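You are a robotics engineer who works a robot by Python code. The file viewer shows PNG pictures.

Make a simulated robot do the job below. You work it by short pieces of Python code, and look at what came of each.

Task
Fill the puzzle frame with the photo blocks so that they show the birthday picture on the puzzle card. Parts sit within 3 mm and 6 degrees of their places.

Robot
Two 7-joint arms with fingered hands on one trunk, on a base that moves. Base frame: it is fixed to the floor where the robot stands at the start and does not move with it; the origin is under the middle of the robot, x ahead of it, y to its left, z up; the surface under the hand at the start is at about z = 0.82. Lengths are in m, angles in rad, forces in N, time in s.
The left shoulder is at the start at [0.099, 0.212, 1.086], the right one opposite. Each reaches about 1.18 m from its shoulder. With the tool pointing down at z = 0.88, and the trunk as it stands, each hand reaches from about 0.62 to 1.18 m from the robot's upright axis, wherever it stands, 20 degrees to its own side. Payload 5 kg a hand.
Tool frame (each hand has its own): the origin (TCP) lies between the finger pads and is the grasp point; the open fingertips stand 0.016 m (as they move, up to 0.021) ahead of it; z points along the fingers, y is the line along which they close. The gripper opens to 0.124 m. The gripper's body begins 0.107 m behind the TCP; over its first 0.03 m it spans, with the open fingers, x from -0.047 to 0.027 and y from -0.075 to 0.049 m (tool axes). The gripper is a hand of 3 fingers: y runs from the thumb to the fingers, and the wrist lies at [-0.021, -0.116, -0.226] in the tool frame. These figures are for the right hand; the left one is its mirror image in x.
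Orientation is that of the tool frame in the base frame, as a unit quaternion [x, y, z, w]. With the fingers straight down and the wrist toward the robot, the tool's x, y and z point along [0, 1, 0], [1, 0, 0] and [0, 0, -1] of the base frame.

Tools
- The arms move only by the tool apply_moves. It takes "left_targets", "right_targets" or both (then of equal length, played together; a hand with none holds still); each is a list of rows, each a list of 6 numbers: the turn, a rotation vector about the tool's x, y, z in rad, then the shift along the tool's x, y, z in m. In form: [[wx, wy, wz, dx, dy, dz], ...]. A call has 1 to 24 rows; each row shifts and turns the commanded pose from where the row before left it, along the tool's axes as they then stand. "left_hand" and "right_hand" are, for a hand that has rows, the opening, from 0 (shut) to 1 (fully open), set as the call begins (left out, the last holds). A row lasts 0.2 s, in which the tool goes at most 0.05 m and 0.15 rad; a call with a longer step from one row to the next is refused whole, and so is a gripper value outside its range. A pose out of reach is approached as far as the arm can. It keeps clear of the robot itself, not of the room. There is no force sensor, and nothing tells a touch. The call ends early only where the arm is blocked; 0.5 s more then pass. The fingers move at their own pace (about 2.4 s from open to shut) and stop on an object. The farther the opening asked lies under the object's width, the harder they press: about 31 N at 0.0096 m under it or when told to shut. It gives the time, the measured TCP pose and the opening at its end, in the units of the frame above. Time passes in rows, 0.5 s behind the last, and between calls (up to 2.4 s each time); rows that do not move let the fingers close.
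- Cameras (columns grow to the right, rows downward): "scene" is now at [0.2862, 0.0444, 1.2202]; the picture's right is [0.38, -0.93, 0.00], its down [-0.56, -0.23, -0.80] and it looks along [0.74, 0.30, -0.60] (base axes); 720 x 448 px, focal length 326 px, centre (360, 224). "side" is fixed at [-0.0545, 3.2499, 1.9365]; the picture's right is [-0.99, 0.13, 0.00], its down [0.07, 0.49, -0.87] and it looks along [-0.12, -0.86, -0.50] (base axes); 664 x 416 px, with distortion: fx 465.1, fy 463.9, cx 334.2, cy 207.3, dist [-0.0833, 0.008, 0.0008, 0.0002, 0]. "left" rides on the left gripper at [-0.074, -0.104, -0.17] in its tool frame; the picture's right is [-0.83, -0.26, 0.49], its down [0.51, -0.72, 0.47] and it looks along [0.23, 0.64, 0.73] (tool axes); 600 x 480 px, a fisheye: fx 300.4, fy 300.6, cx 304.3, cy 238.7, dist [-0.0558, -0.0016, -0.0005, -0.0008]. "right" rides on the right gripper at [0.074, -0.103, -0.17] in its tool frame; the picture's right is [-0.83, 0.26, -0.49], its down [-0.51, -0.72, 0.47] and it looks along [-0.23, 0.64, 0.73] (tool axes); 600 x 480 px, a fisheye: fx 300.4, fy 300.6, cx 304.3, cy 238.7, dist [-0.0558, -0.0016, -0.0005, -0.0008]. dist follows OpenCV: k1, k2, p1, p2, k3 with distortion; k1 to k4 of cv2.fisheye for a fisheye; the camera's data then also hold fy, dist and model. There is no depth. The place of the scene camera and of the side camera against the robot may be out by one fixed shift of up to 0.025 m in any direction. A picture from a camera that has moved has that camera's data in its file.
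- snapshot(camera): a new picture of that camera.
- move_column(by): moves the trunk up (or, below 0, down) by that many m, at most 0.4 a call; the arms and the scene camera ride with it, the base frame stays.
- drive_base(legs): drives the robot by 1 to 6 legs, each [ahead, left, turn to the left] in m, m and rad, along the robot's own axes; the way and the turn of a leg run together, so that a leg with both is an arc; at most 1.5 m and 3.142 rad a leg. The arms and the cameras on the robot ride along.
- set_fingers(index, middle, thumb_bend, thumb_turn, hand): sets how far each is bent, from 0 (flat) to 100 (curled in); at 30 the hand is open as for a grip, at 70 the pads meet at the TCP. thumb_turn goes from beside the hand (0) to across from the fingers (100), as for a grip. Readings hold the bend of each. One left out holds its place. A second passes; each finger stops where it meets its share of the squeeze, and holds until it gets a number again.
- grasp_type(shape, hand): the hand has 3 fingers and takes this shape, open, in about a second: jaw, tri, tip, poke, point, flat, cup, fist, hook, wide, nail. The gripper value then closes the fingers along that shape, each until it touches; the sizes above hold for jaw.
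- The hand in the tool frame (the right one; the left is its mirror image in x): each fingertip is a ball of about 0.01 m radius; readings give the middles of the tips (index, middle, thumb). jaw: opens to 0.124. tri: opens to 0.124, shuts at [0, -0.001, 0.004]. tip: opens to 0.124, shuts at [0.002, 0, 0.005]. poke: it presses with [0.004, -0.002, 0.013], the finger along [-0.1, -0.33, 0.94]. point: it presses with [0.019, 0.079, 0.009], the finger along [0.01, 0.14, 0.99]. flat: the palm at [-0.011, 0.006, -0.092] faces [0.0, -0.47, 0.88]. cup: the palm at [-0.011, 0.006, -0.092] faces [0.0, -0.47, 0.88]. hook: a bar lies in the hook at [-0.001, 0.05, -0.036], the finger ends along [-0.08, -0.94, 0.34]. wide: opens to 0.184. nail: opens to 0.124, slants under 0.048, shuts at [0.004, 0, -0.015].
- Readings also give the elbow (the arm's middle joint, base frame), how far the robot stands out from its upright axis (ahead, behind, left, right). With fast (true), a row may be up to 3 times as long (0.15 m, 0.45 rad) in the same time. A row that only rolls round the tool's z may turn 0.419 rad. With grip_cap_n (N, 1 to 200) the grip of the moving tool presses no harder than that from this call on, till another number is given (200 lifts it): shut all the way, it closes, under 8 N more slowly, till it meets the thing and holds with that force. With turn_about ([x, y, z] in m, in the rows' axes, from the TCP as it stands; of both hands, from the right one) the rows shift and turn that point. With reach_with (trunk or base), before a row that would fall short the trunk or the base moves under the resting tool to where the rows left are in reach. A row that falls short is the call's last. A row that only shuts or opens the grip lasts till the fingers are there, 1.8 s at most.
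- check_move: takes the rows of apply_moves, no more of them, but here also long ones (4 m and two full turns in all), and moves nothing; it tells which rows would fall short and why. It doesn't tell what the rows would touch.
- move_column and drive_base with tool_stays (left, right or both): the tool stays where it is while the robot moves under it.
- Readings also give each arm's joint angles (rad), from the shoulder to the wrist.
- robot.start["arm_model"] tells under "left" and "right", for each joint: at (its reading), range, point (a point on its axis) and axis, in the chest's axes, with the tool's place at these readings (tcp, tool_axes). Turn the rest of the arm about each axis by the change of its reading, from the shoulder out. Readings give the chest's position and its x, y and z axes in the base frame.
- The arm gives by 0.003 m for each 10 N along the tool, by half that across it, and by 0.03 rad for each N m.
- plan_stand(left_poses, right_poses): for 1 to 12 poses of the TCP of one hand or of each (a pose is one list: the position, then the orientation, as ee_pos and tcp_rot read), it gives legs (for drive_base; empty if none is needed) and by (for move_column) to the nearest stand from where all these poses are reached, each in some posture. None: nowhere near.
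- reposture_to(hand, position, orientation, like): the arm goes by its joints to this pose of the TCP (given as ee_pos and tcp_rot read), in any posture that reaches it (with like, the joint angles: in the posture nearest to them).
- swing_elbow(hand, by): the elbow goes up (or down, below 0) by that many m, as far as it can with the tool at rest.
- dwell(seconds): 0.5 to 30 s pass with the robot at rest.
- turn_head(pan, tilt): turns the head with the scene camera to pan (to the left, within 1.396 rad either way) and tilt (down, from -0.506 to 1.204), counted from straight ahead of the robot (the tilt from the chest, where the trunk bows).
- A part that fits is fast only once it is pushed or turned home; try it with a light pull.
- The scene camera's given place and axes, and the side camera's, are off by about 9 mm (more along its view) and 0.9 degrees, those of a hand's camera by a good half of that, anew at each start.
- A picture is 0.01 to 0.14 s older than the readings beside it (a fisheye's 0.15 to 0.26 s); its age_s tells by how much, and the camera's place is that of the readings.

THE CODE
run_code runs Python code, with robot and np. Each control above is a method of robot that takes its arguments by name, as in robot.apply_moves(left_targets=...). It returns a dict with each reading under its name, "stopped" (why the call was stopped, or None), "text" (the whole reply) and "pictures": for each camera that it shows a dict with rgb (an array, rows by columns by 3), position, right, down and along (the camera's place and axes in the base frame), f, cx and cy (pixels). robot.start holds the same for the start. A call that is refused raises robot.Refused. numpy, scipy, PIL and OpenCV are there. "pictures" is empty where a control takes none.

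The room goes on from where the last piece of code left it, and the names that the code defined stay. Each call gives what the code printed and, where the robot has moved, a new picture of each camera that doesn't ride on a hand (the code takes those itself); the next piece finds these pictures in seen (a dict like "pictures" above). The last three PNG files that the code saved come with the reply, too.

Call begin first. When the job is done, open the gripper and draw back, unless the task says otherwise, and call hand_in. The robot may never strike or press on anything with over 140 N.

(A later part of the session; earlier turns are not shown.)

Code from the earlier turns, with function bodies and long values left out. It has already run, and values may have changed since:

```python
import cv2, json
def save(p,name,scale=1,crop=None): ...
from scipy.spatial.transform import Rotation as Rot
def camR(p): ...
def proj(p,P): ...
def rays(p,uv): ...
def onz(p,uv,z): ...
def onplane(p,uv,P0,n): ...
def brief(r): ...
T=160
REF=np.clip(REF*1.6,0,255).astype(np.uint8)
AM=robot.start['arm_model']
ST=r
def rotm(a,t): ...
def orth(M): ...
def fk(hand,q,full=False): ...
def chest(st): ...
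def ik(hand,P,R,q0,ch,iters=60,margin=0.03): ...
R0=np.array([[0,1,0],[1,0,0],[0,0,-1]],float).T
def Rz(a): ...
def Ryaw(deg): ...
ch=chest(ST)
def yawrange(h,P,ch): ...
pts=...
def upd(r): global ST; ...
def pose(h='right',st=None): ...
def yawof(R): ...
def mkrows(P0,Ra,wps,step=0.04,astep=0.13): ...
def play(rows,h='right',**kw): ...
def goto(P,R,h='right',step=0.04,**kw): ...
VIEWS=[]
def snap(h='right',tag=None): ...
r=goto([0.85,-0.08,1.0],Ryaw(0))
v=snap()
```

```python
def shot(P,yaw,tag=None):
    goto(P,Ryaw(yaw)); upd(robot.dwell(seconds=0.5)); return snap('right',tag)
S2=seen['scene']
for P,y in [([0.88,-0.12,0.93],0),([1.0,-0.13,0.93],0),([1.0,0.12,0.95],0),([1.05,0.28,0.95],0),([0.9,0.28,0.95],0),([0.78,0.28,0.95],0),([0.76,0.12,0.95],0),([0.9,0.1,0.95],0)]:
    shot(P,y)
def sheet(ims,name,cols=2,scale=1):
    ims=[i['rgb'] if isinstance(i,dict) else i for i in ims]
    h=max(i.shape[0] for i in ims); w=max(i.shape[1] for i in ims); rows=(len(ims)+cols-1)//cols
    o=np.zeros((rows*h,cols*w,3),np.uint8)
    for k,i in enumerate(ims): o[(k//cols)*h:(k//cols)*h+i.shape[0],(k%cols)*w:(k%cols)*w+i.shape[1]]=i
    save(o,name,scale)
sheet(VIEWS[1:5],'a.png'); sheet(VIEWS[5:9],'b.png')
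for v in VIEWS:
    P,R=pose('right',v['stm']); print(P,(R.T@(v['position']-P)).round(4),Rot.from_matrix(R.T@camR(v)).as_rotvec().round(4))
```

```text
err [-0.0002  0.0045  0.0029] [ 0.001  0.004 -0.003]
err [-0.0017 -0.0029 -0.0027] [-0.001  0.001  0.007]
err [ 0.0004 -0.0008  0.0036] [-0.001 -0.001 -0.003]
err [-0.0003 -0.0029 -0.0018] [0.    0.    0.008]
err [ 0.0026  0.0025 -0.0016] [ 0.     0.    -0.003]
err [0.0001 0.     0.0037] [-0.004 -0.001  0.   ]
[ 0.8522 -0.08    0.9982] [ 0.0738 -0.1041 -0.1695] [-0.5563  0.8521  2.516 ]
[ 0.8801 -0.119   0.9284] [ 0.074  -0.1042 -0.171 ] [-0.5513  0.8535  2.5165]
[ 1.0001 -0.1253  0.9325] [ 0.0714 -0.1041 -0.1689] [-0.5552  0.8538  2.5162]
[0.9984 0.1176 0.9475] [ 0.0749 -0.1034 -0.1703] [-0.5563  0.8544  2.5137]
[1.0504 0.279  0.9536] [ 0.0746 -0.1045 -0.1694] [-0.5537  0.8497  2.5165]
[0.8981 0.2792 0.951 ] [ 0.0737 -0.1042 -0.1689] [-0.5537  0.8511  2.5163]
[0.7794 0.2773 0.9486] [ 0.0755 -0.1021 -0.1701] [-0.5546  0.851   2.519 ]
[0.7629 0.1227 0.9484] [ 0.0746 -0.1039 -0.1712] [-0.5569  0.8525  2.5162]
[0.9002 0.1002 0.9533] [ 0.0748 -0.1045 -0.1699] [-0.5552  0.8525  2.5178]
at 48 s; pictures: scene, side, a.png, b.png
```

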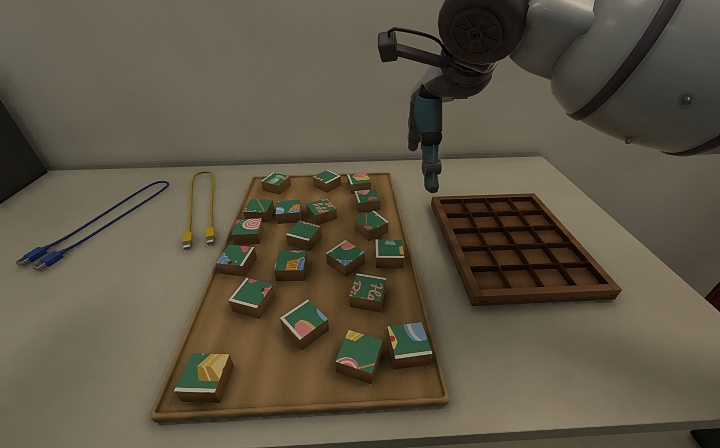

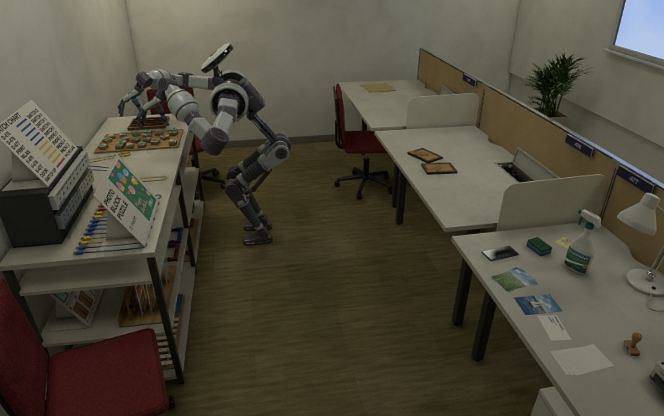

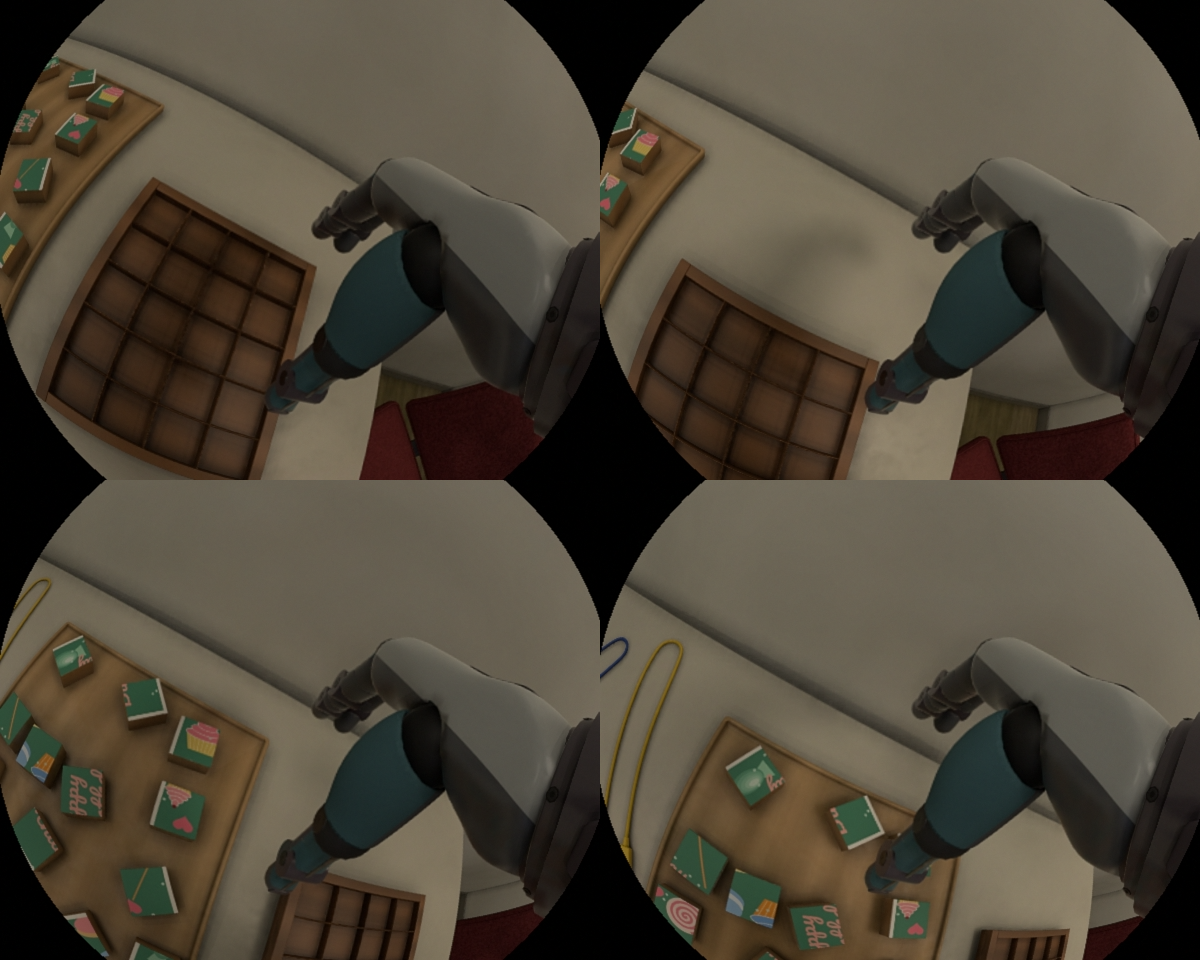

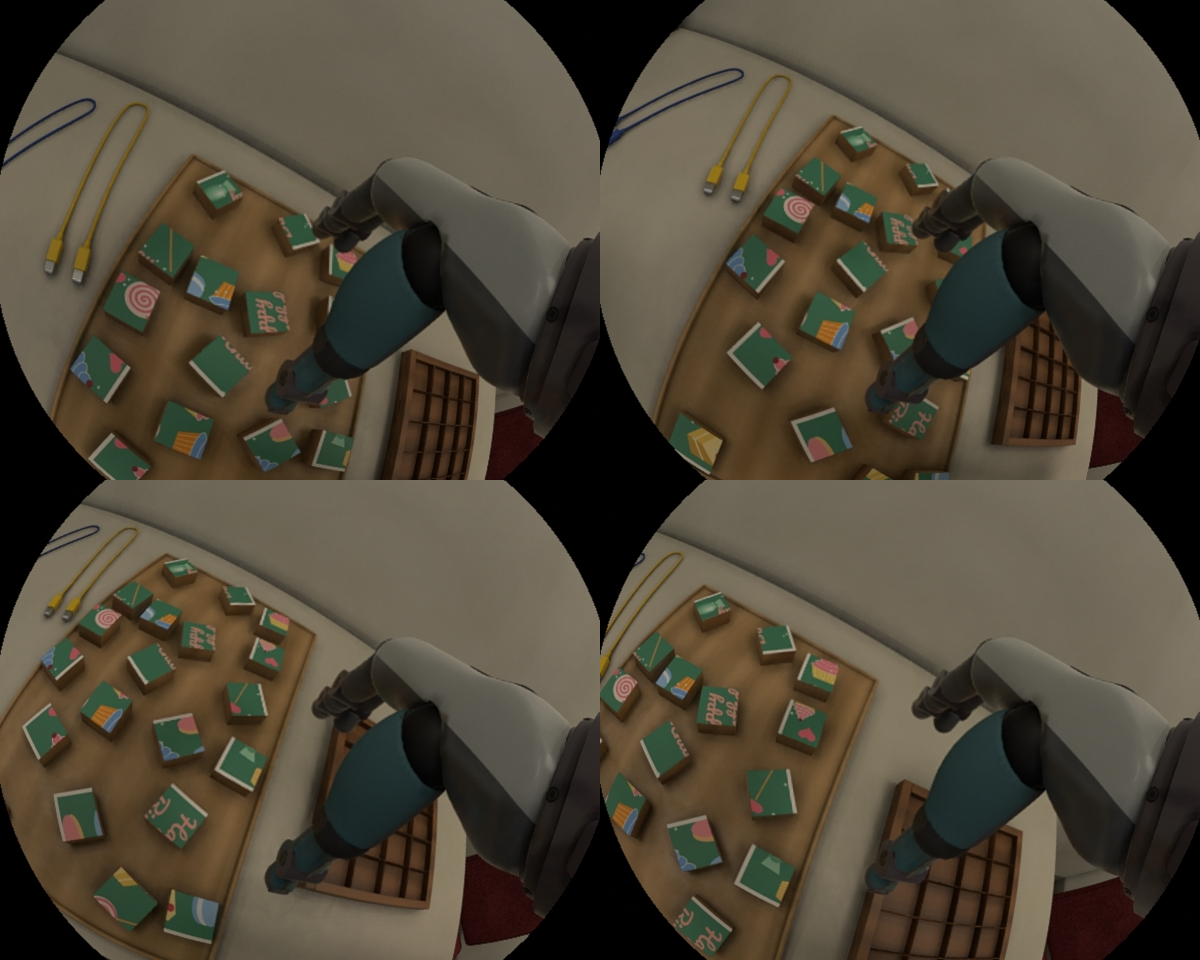

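```python
CMD={'right':pose('right'),'left':pose('left')}
LOG=[]
def play(rows,h='right',**kw):
    for i in range(0,len(rows),24):
        part=rows[i:i+24]
        r=upd(robot.apply_moves(**{h+'_targets':part},**kw))
        kw.pop(h+'_hand',None)
        P,R=CMD[h]
        for w in part:
            P=P+R@np.array(w[3:]); R=R@Rot.from_rotvec(w[:3]).as_matrix()
        CMD[h]=(P,R)
        if r['stopped']:
            print('STOPPED',r['stopped']); CMD[h]=pose(h); break
    return r
def err(h='right'):
    p,Rm=pose(h); P,R=CMD[h]
    return ((p-P)*1000).round(1),(Rot.from_matrix(Rm@R.T).as_rotvec()*1000).round(0)
def goto(P,R,h='right',step=0.04,**kw):
    return play(mkrows(*CMD[h],[(P,R)],step),h,**kw)
def shot(P,yaw,tag=None):
    goto(P,Ryaw(yaw)); e1=err(); upd(robot.dwell(seconds=0.5)); e2=err(); v=snap('right',tag); v['cmd']=CMD['right']
    Pc,Rc=CMD['right']; ec=(v['position']-(Pc+Rc@np.array([0.0742,-0.1038,-0.17])))*1000
    print(P,yaw,e1,e2,ec.round(1),ST['chest position'],ST['right_joint angles']); return v
for P,y in [([0.85,0.2,0.95],45),([0.85,0.25,0.95],90),([0.8,0.3,0.95],135),([0.85,0.25,0.95],60),([0.8,0.3,0.95],-45),([0.85,0.25,0.95],-90),([0.85,-0.05,0.95],-90),([0.88,-0.08,0.95],-45),([0.9,-0.12,0.95],0),([0.92,-0.05,0.95],45),([0.92,0.0,0.95],90)]:
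    shot(P,y)
sheet(VIEWS[9:15],'a.png',3); sheet(VIEWS[15:21],'b.png',3)
```

```text
[0.85, 0.2, 0.95] 45 (array([-2.1, -0.2, -1.6]), array([ 6., -0., -0.])) (array([-2. , -0.3, -1.7]), array([ 9.,  5., -0.])) [-0.5 -2.2 -1. ] [0.1985, 0.2148, 1.0977] [2.077, 0.71, -1.22, 1.937, 1.318, -1.258, 0.431]
[0.85, 0.25, 0.95] 90 (array([-1.5, -2.1, -2.4]), array([ 6., -0.,  0.])) (array([-1.6, -2.2, -2.4]), array([ 6., -0., -4.])) [-1.5 -2.4 -1.8] [0.1993, 0.2156, 1.0999] [2.035, 0.55, -1.155, 1.669, 1.756, -1.328, -0.483]
[0.8, 0.3, 0.95] 135 (array([-2.5, -0.4, -2. ]), array([ 6.,  0., -1.])) (array([-2.5, -0.3, -2.1]), array([ 6.,  0., -1.])) [-2.2 -0.5 -2.2] [0.2, 0.216, 1.0971] [2.042, 0.337, -1.147, 1.503, 1.997, -1.669, -1.114]
[0.85, 0.25, 0.95] 60 (array([-2.5, -1.9, -1.8]), array([ 5.,  5., -2.])) (array([-2.7, -1.8, -1. ]), array([3., 3., 2.])) [-1.  -2.2 -1.6] [0.1999, 0.2159, 1.0972] [2.094, 0.621, -1.243, 1.84, 1.457, -1.208, 0.159]
[0.8, 0.3, 0.95] -45 (array([-2.8, -0.3, -1.9]), array([ 5., -2.,  0.])) (array([-2.7, -0.2, -1.9]), array([ 3., -1.,  0.])) [-3.5 -1.  -0.4] [0.1973, 0.2145, 1.1067] [2.436, 0.237, -1.658, 1.85, 1.326, -1.934, 2.311]
[0.85, 0.25, 0.95] -90 (array([-3.1, -0.4, -5.1]), array([6., 2., 0.])) (array([-3.4,  0. , -4.8]), array([ 8., -0.,  2.])) [-3.6 -2.7 -2.5] [0.2002, 0.2148, 1.1] [2.625, 0.145, -1.95, 1.527, 1.813, -1.909, 2.798]
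[0.85, -0.05, 0.95] -90 (array([-5.4, -2.8, -0.1]), array([10.,  0.,  2.])) (array([-5.5, -2.5, -0.1]), array([8., 0., 2.])) [-6.9 -2.8 -0.3] [0.1977, 0.2152, 1.1018] [2.772, 0.675, -2.147, 1.834, 1.604, -1.824, 2.546]
[0.88, -0.08, 0.95] -45 (array([-3.1, -1.7, -2.8]), array([-2., -1.,  2.])) (array([-2.8, -1.8, -3. ]), array([ 1., -2.,  0.])) [-4.1 -1.8 -4.4] [0.198, 0.215, 1.1011] [2.667, 0.92, -1.979, 1.965, 1.183, -1.578, 1.796]
[0.9, -0.12, 0.95] 0 (array([-2.1, -0.7, -1.7]), array([ 6., -3., -0.])) (array([-2.2, -0.6, -1.8]), array([ 4., -1.,  1.])) [-3.2 -2.1 -2.7] [0.1997, 0.2155, 1.0955] [2.613, 1.138, -1.887, 1.911, 1.278, -1.108, 0.859]
[0.92, -0.05, 0.95] 45 (array([-2.4, -1.9, -3.2]), array([ 0., -0., -3.])) (array([-0.8, -1.5, -2.1]), array([ 4., -2., -5.])) [-2.2 -2.  -3. ] [0.1983, 0.2156, 1.1005] [2.477, 1.038, -1.765, 1.709, 1.806, -0.955, -0.152]
[0.92, 0.0, 0.95] 90 (array([-1.5, -0.1, -2.5]), array([ 8.,  2., -2.])) (array([-1.7, -0. , -2.2]), array([ 4.,  4., -2.])) [-0.5 -1.9 -3.1] [0.1974, 0.2154, 1.1023] [2.321, 0.85, -1.588, 1.436, 2.194, -1.302, -1.031]
at 77 s; pictures: scene, side, a.png, b.png
```

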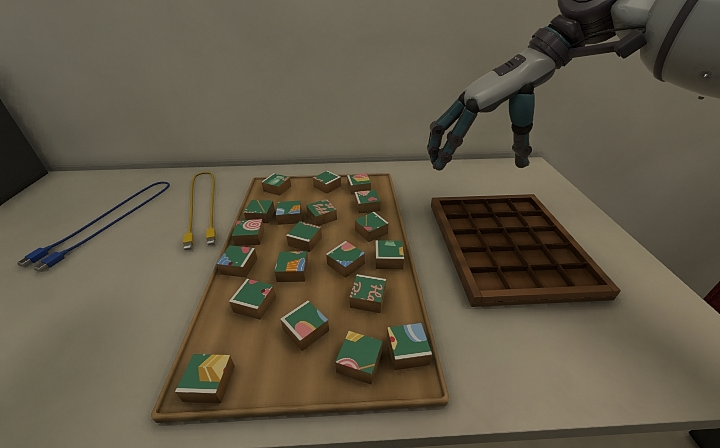

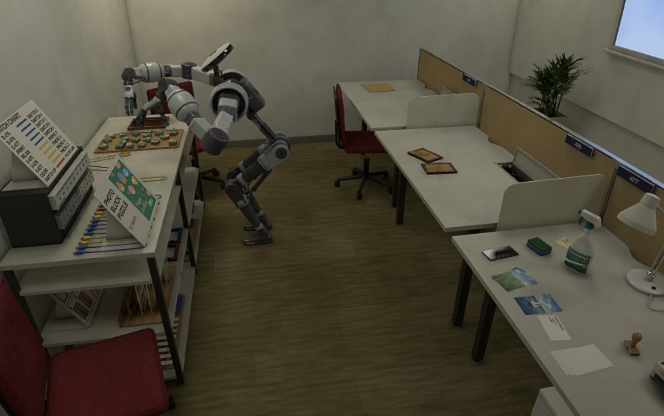

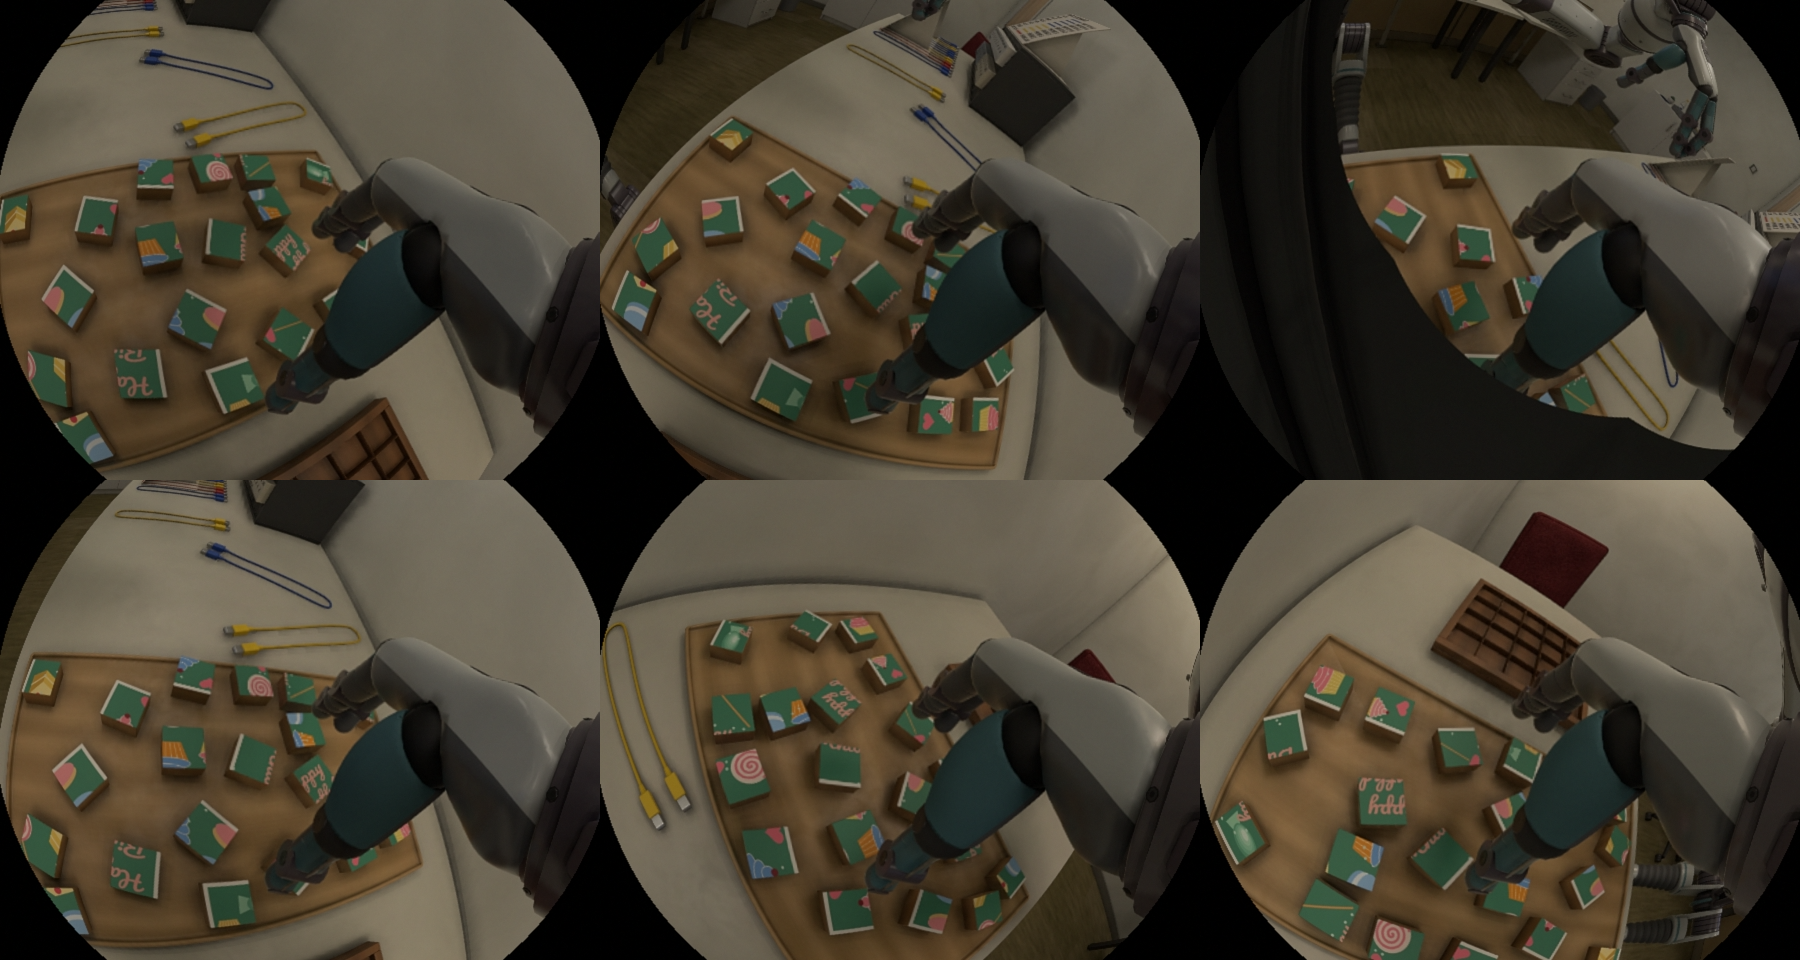

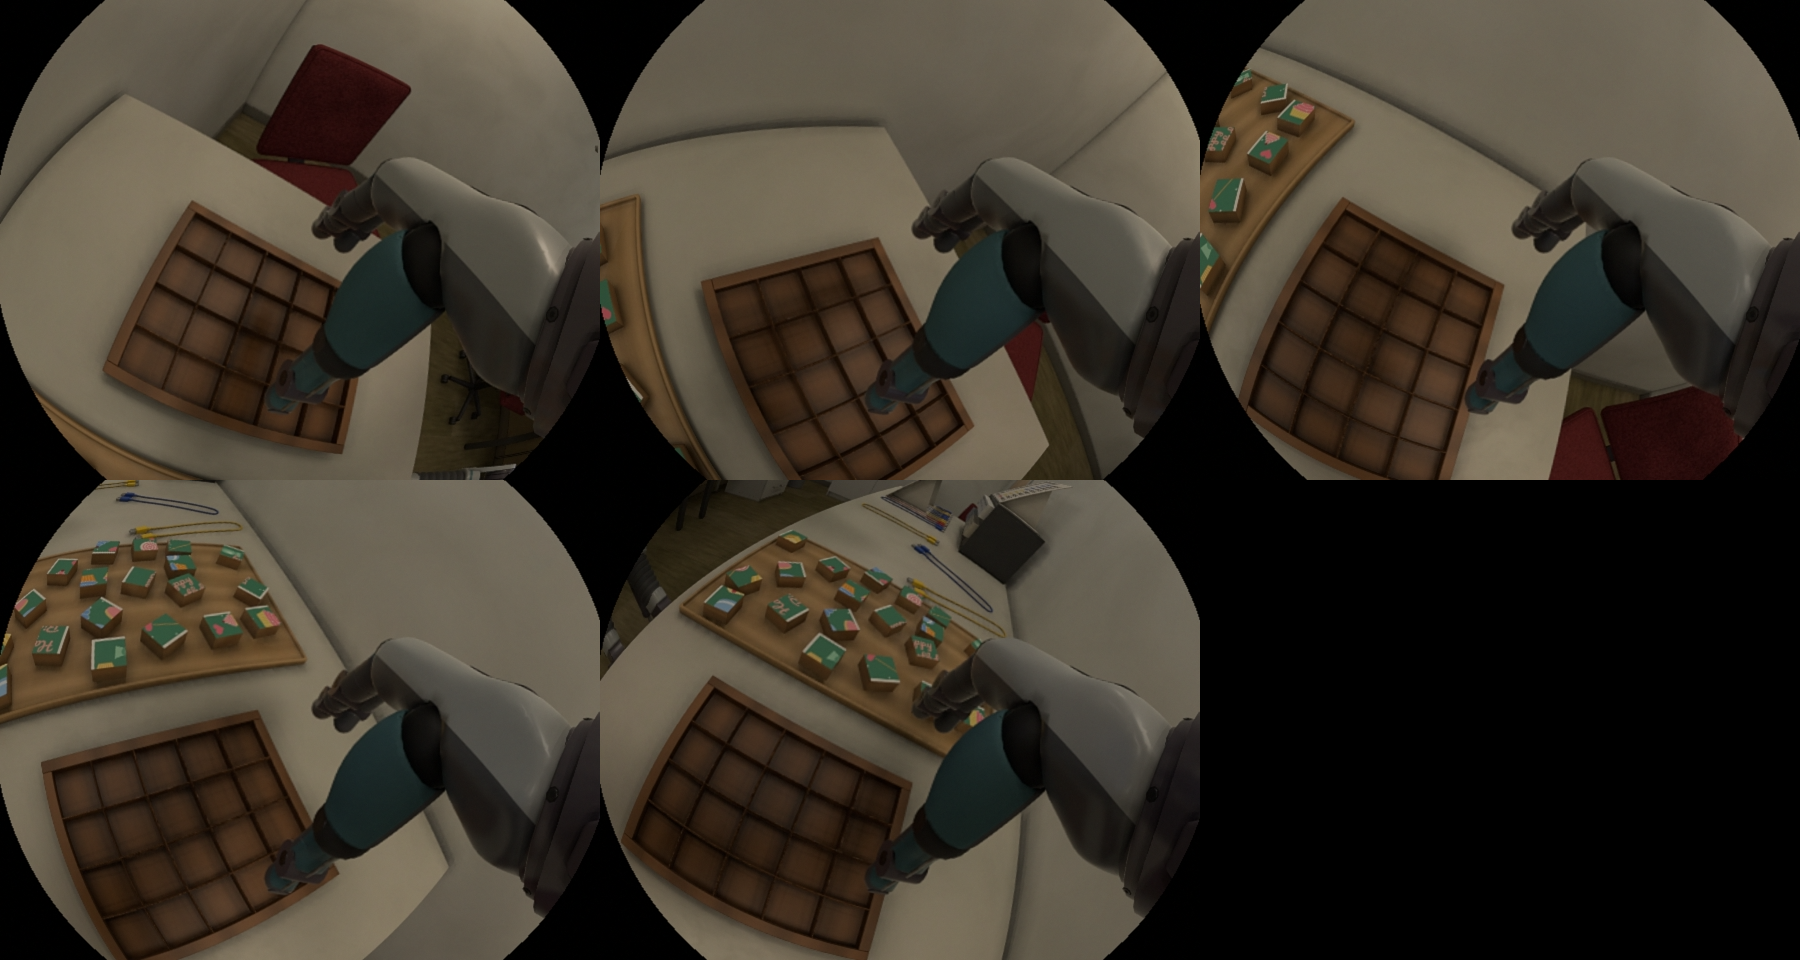

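```python
def ortho(v,x0,x1,y0,y1,z,res=0.0005):
    xs=np.arange(x1,x0,-res); ys=np.arange(y1,y0,-res)
    X,Y=np.meshgrid(xs,ys,indexing='ij'); P=np.stack([X.ravel(),Y.ravel(),np.full(X.size,z)],1)
    uv=proj(v,P).astype(np.float32).reshape(*X.shape,2)
    return cv2.remap(np.asarray(v['rgb']).astype(np.uint8),uv[...,0],uv[...,1],cv2.INTER_CUBIC)
def bright(i,g=1.5): return np.clip(np.asarray(i)*float(g),0,255).astype(np.uint8)
os_=[bright(ortho(VIEWS[k],0.55,1.17,0.1,0.52,0.85,0.0007)) for k in (7,9,10)]
sheet(os_,'a.png',3)
os_=[bright(ortho(VIEWS[k],0.55,1.17,0.1,0.52,0.85,0.0007)) for k in (3,13,14)]
sheet(os_,'b.png',3)
```

```text
at 77 s; pictures: a.png, b.png
```

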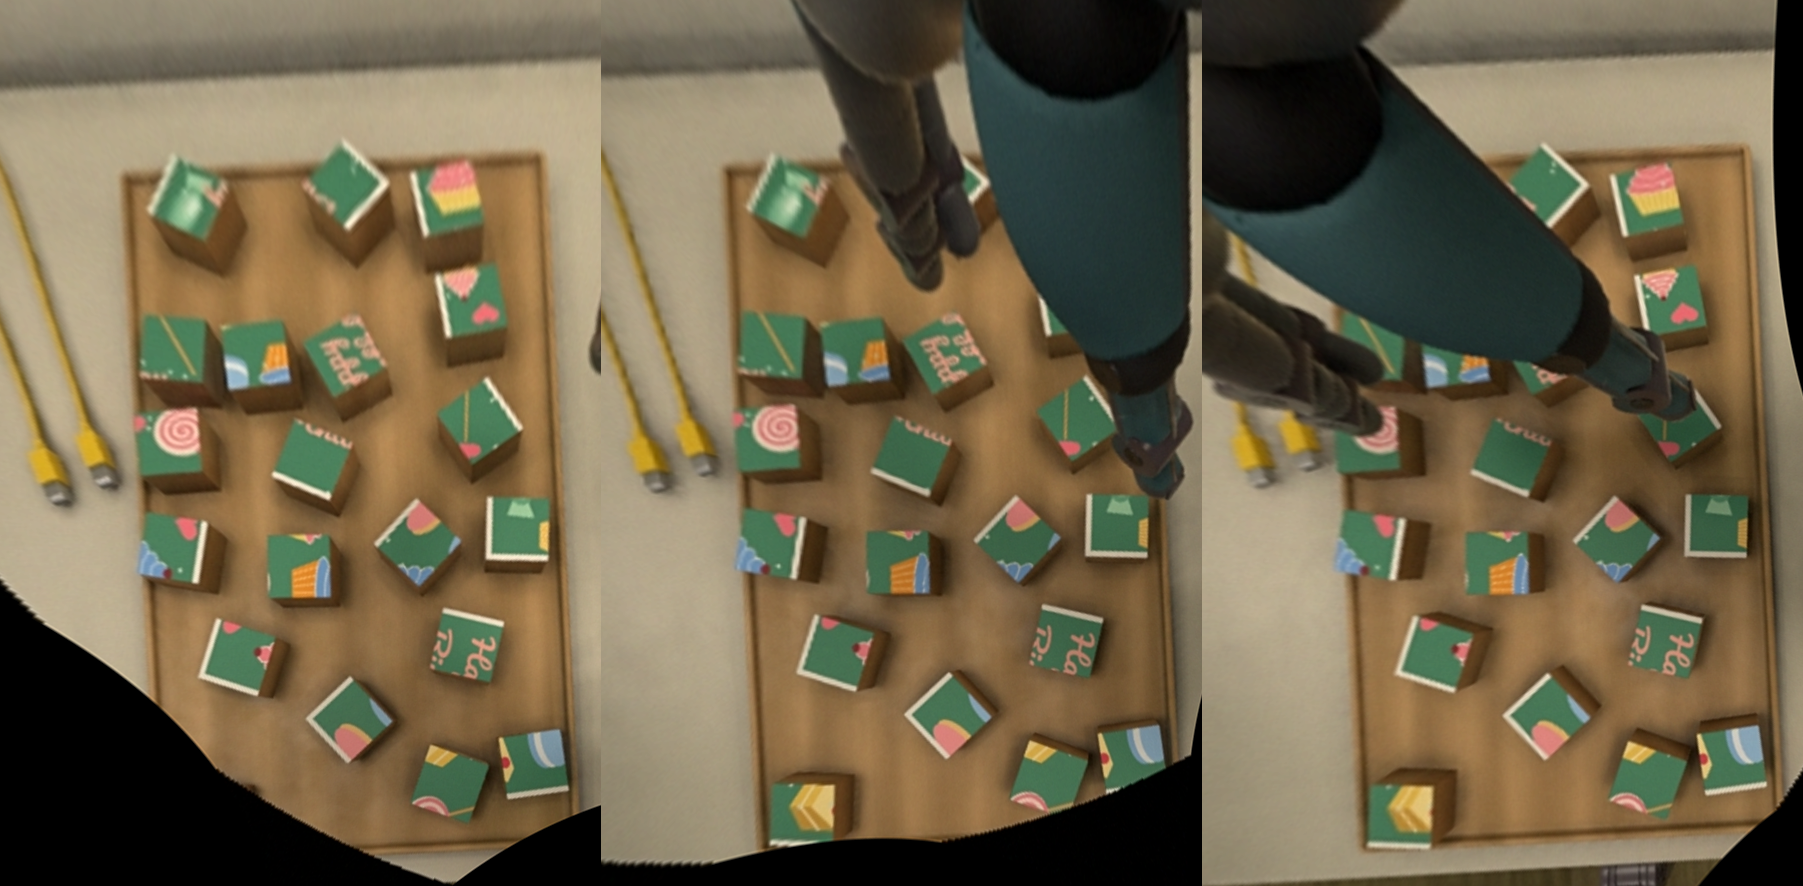

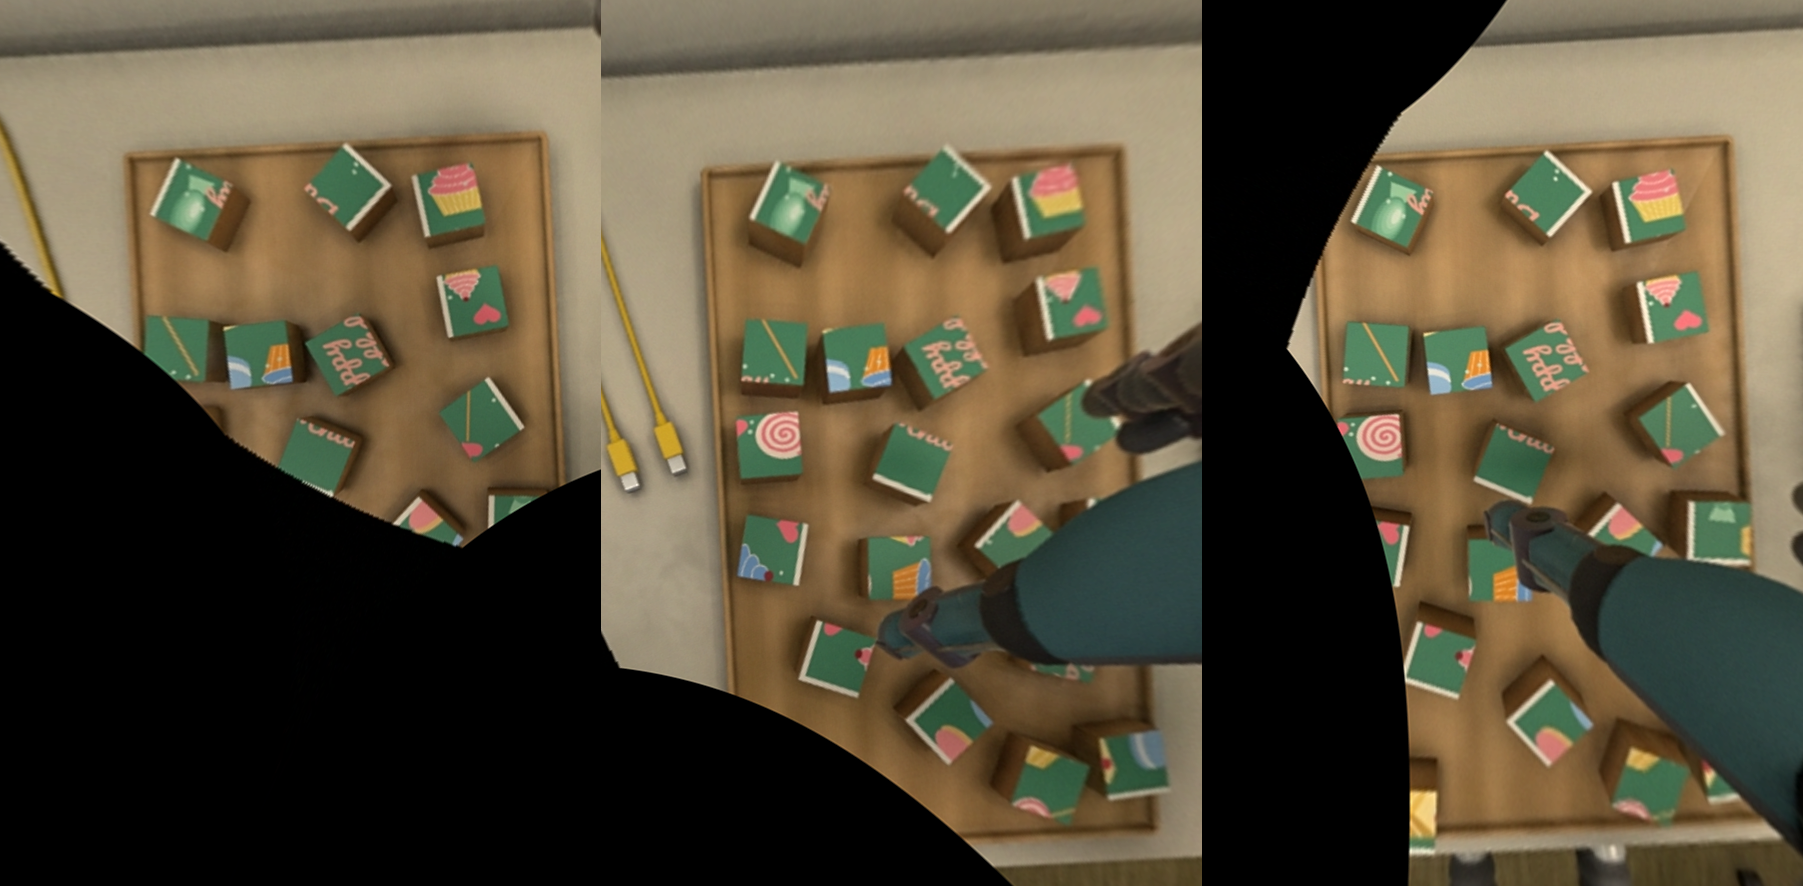

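```python
init={(4,2):(190,200),(4,0):(346,186),(1,0):(448,198),(3,3):(470,301),(3,2):(175,348),(1,2):(257,354),(3,1):(346,355),(2,0):(481,421),(2,1):(168,441),(4,1):(314,460),(0,1):(175,548),(1,1):(299,565),(0,2):(417,542),(4,3):(517,528),(0,0):(238,657),(3,0):(468,646),(0,3):(350,719),(2,2):(450,783),(1,3):(534,763),(2,3):(198,815)}
def tile(k,n=48):
    return cv2.resize(REF[k[0]*T:(k[0]+1)*T,k[1]*T:(k[1]+1)*T],(n,n),interpolation=cv2.INTER_AREA).astype(np.float32)
def facepts(x,y,z,phi,s,n):
    g=(np.arange(n)+0.5)/n-0.5; A,B=np.meshgrid(-g*s,-g*s,indexing='ij')
    c,sn=np.cos(phi),np.sin(phi)
    return np.stack([x+c*A.ravel()-sn*B.ravel(),y+sn*A.ravel()+c*B.ravel(),np.full(n*n,z)],1)
def sample(v,P,shape):
    uv=proj(v,P).astype(np.float32).reshape(*shape,2)
    return cv2.remap(v['rgb'],uv[...,0],uv[...,1],cv2.INTER_LINEAR).astype(np.float32)
def ncc(a,b):
    a=a-a.mean((0,1)); b=b-b.mean((0,1)); return float((a*b).sum()/np.sqrt((a*a).sum()*(b*b).sum()+1e-9))
from scipy.optimize import minimize, least_squares
# hand mask (open jaw) and picture circle
stack=np.array([v['rgb'] for v in VIEWS]).astype(np.float32)
HM=np.zeros((480,600),np.uint8)
cv2.fillPoly(HM,[np.array([[305,232],[325,195],[365,175],[385,150],[425,150],[600,225],[600,480],[530,480],[520,400],[470,380],[440,322],[375,380],[335,390],[330,410],[280,422],[258,400],[275,358],[305,340],[335,265],[315,252]])],1)
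circ=(stack.mean((0,3))>12).astype(np.uint8); circ=cv2.erode(cv2.morphologyEx(circ,cv2.MORPH_CLOSE,np.ones((9,9))),np.ones((9,9)),borderValue=0)
OKM=(circ>0)&(HM==0)
def visible(v,P,M=None):
    M=OKM if M is None else M
    uv=np.round(proj(v,P)).astype(int); ok=(uv[:,0]>=0)&(uv[:,0]<600)&(uv[:,1]>=0)&(uv[:,1]<480)
    o=np.zeros(len(uv),bool); o[ok]=M[uv[ok,1],uv[ok,0]]; return o
B={}; ims=[]
for k,(u,w) in sorted(init.items()):
    x,y=1.17-w*0.0007,0.52-u*0.0007
    c=[i for i,v in enumerate(VIEWS) if i!=11 and visible(v,facepts(x,y,0.85,0,0.07,5)).all()]
    i=min(c,key=lambda i:np.linalg.norm(VIEWS[i]['position']-[x,y,0.85])); v=VIEWS[i]; t=tile(k,32)
    f=lambda p:-ncc(sample(v,facepts(p[0],p[1],0.85,p[2],0.045,32),(32,32)),t)
    best=min(((f((x+dx,y+dy,a)),x+dx,y+dy,a) for a in np.radians(np.arange(-180,180,6)) for dx in(-.004,0,.004) for dy in(-.004,0,.004)))
    p0=np.array(best[1:]); o=minimize(f,p0,method='Nelder-Mead',options={'initial_simplex':np.vstack([p0,p0+np.diag([.002,.002,.05])]),'xatol':1e-4})
    B[k]=o.x; 
    face=sample(v,facepts(o.x[0],o.x[1],0.85,o.x[2],0.045,32),(32,32))
    alt=sorted([(round(max(ncc(np.rot90(face,j),tile(k2,32)) for j in range(4) if (k2!=k or j)),2),k2) for k2 in init],reverse=True)[0]
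    print(k,i,o.x[:2].round(4),round(np.degrees(o.x[2]),1),round(-o.fun,2),'next',alt)
    ims.append(bright(sample(v,facepts(o.x[0],o.x[1],0.85,o.x[2],0.05,160),(160,160))))
sheet(ims,'a.png',4,1.2)
```

```text
(0, 0) 6 [0.711  0.3548] 72.6 0.93 next (0.67, (4, 0))
(0, 1) 13 [0.7856 0.4   ] -99.0 0.93 next (0.55, (2, 0))
(0, 2) 12 [0.7926 0.2308] 46.8 0.93 next (0.56, (3, 3))
(0, 3) 6 [0.6667 0.2762] 132.4 0.93 next (0.63, (2, 3))
(1, 0) 3 [1.0309 0.2062] 12.7 0.94 next (0.58, (2, 1))
(1, 1) 5 [0.7738 0.3108] -88.6 0.91 next (0.37, (1, 0))
(1, 2) 14 [0.9181 0.3413] -172.7 0.91 next (0.35, (2, 2))
(1, 3) 7 [0.6358 0.1465] -82.0 0.9 next (0.46, (0, 3))
(2, 0) 3 [0.8761 0.1836] -144.6 0.93 next (0.61, (4, 1))
(2, 1) 5 [0.8603 0.4018] 4.1 0.93 next (0.54, (1, 0))
(2, 2) 7 [0.6216 0.2057] 70.4 0.91 next (0.41, (2, 0))
(2, 3) 12 [0.5992 0.3809] -92.5 0.93 next (0.6, (0, 3))
(3, 0) 12 [0.7208 0.196 ] -102.7 0.9 next (0.51, (2, 0))
(3, 1) 14 [0.918  0.2791] 119.8 0.91 next (0.36, (2, 1))
(3, 2) 14 [0.923  0.3988] -3.6 0.85 next (0.25, (4, 2))
(3, 3) 3 [0.959  0.1888] -169.0 0.94 next (0.56, (0, 2))
(4, 0) 14 [1.0349 0.2785] 137.6 0.93 next (0.74, (0, 0))
(4, 1) 5 [0.8488 0.3007] -22.5 0.9 next (0.68, (2, 0))
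(4, 2) 4 [1.0298 0.385 ] -115.3 0.91 next (0.5, (2, 0))
(4, 3) 10 [0.8025 0.1601] -92.0 0.89 next (0.68, (4, 0))
at 77 s; pictures: a.png
```

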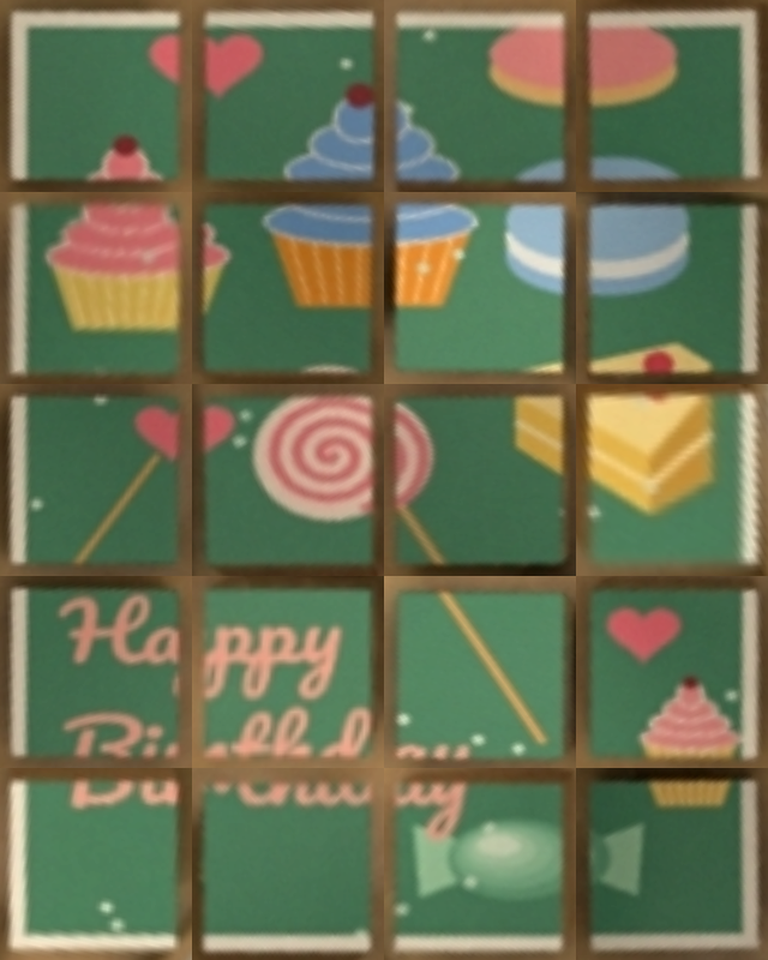

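```python
# given mount (mean over the views)
ms=[];mr=[]
for v in VIEWS:
    P,R=pose('right',v['stm']); ms.append(R.T@(v['position']-P)); mr.append(R.T@camR(v))
M0t=np.mean(ms,0); M0R=Rot.from_matrix(np.array(mr)).mean().as_matrix()
print(M0t,np.std(ms,0),np.std([Rot.from_matrix(m@M0R.T).as_rotvec() for m in mr],0))
def toolprior(v):
    P,R=pose('right',v['stm']); Rc=camR(v)@M0R.T
    Rm=Rot.from_matrix(np.array([R,Rc])).mean().as_matrix()
    Pc=v['position']-Rm@M0t
    return (P+Pc)/2,Rm
def mkcam(v,he,d=np.zeros(6)):
    if 'tp' not in v: v['tp']=toolprior(v)
    P,R=v['tp']; P=P+d[:3]; R=Rot.from_rotvec(d[3:]).as_matrix()@R
    Rc=R@Rot.from_rotvec(he[3:6]).as_matrix()@M0R
    c={k:v[k] for k in('rgb','f','fy','cx','cy','dist','model')}
    c.update(position=P+R@(M0t+he[:3]),right=Rc[:,0],down=Rc[:,1],along=Rc[:,2],tool=(P,R)); return c
KEYS=sorted(B)
obs=[]
for i,v in enumerate(VIEWS):
    if i==11: continue
    for j,k in enumerate(KEYS):
        x,y,a=B[k]
        if not visible(v,facepts(x,y,0.85,a,0.06,5)).all(): continue
        d=np.array([x,y,0.85])-v['position']
        if np.linalg.norm(d)>0.45: continue
        t=tile(k,24)
        f=lambda p:-ncc(sample(v,facepts(p[0],p[1],0.85,a,0.044,24),(24,24)),t)
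        best=min(((f((x+dx,y+dy)),x+dx,y+dy) for dx in(-.004,0,.004) for dy in(-.004,0,.004)))
        p0=np.array(best[1:]); o=minimize(f,p0,method='Nelder-Mead',options={'initial_simplex':np.vstack([p0,p0+np.diag([.002,.002])]),'xatol':5e-5})
        if -o.fun>0.75: obs.append((i,j,proj(v,[*o.x,0.85])[0]))
print(len(obs))
NV=len(VIEWS)
oi=np.array([o[0] for o in obs]); oj=np.array([o[1] for o in obs]); ouv=np.array([o[2] for o in obs])
SIG=np.array([.0006]*3+[.0015]*3)
def res1(p):
    he=p[:6]; z=p[6]; xy=p[7:47].reshape(20,2); D=p[47:].reshape(NV,6); r=np.zeros((len(obs),2))
    for i in set(oi):
        m=oi==i; c=mkcam(VIEWS[i],he,D[i]); r[m]=proj(c,np.c_[xy[oj[m]],np.full(m.sum(),z)])-ouv[m]
    return np.r_[r.ravel()/0.3,(D/SIG).ravel(),he[:3]/0.005,he[3:]/0.01]
p0=np.r_[np.zeros(6),0.85,np.array([B[k][:2] for k in KEYS]).ravel(),np.zeros(NV*6)]
o=least_squares(res1,p0,x_scale=0.001,loss='soft_l1',max_nfev=15)
p1=o.x; rr=res1(p1)[:2*len(obs)]*0.3
print('he',p1[:6].round(4),'z',p1[6],'rms',rr.std(), 'D',p1[47:].reshape(NV,6).std(0).round(4))
cov=np.linalg.inv(o.jac.T@o.jac); print(np.sqrt(np.diag(cov))[:9].round(5))
HE=p1[:6]; DV=p1[47:].reshape(NV,6); ZT=p1[6]
for j,k in enumerate(KEYS): B[k][:2]=p1[7+2*j:9+2*j]
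os_=[bright(ortho(mkcam(VIEWS[k],HE,DV[k]),0.71,1.05,-0.19,0.1,0.84,0.0005),2.2) for k in (1,17,19)]
sheet(os_,'a.png',3)
```

```text
[ 0.07386734 -0.10393392 -0.16991304] [0.00083455 0.00078067 0.00092525] [0.00137584 0.00115624 0.00109564]
129
he [ 0.0032  0.0005 -0.0007  0.0057 -0.0009  0.0034] z 0.8491760795867442 rms 0.07522814355607742 D [0.0003 0.0004 0.0002 0.0003 0.0003 0.0005]
[0.00046 0.00043 0.00504 0.00108 0.00097 0.00131 0.00507 0.00045 0.00049]
at 77 s; pictures: a.png
```

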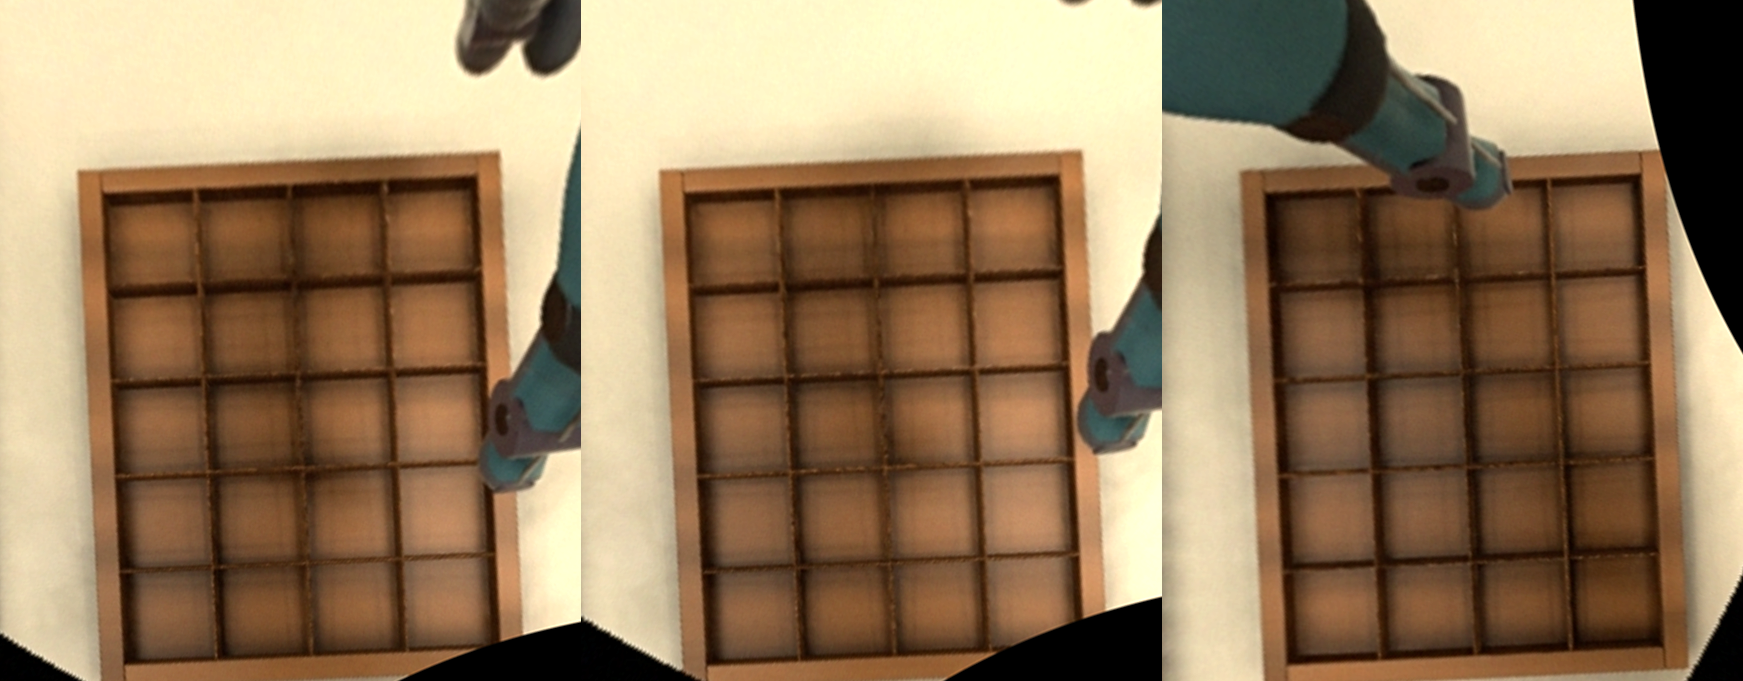

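```python
def shotR(P,R,tag=None):
    goto(P,R); upd(robot.dwell(seconds=0.5)); v=snap('right',tag); v['cmd']=CMD['right']; print(err(),ST['right_joint angles']); return v
n0=len(VIEWS)
goto([0.9,0.1,0.97],Ryaw(30))
for P,R in [([0.9,0.2,0.96],rotm([0,1,0],np.radians(-28))@Ryaw(0)),([0.8,0.2,0.96],rotm([0,1,0],np.radians(20))@Ryaw(0)),([0.85,0.3,0.96],rotm([1,0,0],np.radians(28))@Ryaw(0)),([0.85,0.15,0.96],rotm([1,0,0],np.radians(-25))@Ryaw(0)),([0.85,0.33,0.96],rotm([1,0,0],np.radians(30))@Ryaw(60)),([0.95,0.25,0.96],rotm([0,1,0],np.radians(-30))@Ryaw(-30))]:
    shotR(P,R)
goto([0.88,0.0,0.95],Ryaw(0))
for P,y in [([0.85,-0.1,0.885],0),([0.93,-0.1,0.885],0),([0.9,0.0,0.885],70),([0.85,-0.1,0.885],-70)]:
    shotR(P,Ryaw(y))
sheet(VIEWS[n0:n0+6],'a.png',3); sheet([bright(v['rgb'],2) for v in VIEWS[n0+6:]],'b.png',2,1.5)
```

```text
(array([-2.1, -0.7, -0.2]), array([7., 5., 0.])) [2.498, 0.618, -1.881, 2.136, 0.55, -1.372, 1.751]
(array([-1.8, -0.3, -2.7]), array([ 7.,  2., -1.])) [2.532, 0.599, -1.719, 1.911, 1.56, -1.435, 1.316]
(array([-3. ,  0.7, -4.4]), array([ 7.,  4., -0.])) [2.388, 0.635, -1.66, 2.028, 1.066, -1.028, 1.752]
(array([-1.6, -0.3, -4.4]), array([ 9., -1., -6.])) [2.669, 0.483, -1.922, 1.969, 1.196, -1.583, 1.319]
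(array([ 1.3, -1.2, -3.1]), array([ 2.,  6., -1.])) [2.269, 0.689, -1.632, 1.864, 1.751, -0.417, 0.138]
(array([-1.3, -1.9, -3.7]), array([8., 3., 2.])) [2.185, 0.401, -1.524, 1.894, 0.45, -1.822, 1.934]
(array([-4.6,  0.7, -4.6]), array([ 3.,  3., -3.])) [2.101, 1.211, -1.417, 2.075, 1.066, -1.229, 0.935]
(array([-3.4, -4.2, -4.8]), array([ 3.,  3., -3.])) [2.15, 1.086, -1.461, 1.852, 1.101, -1.183, 0.846]
(array([-3.1, -0.5, -3.3]), array([4., 1., 1.])) [2.082, 0.962, -1.36, 1.662, 1.859, -1.138, -0.588]
(array([-4.4, -1.3, -4. ]), array([-1.,  6.,  1.])) [2.224, 0.929, -1.56, 1.957, 1.066, -1.977, 2.131]
at 110 s; pictures: scene, side, a.png, b.png
```

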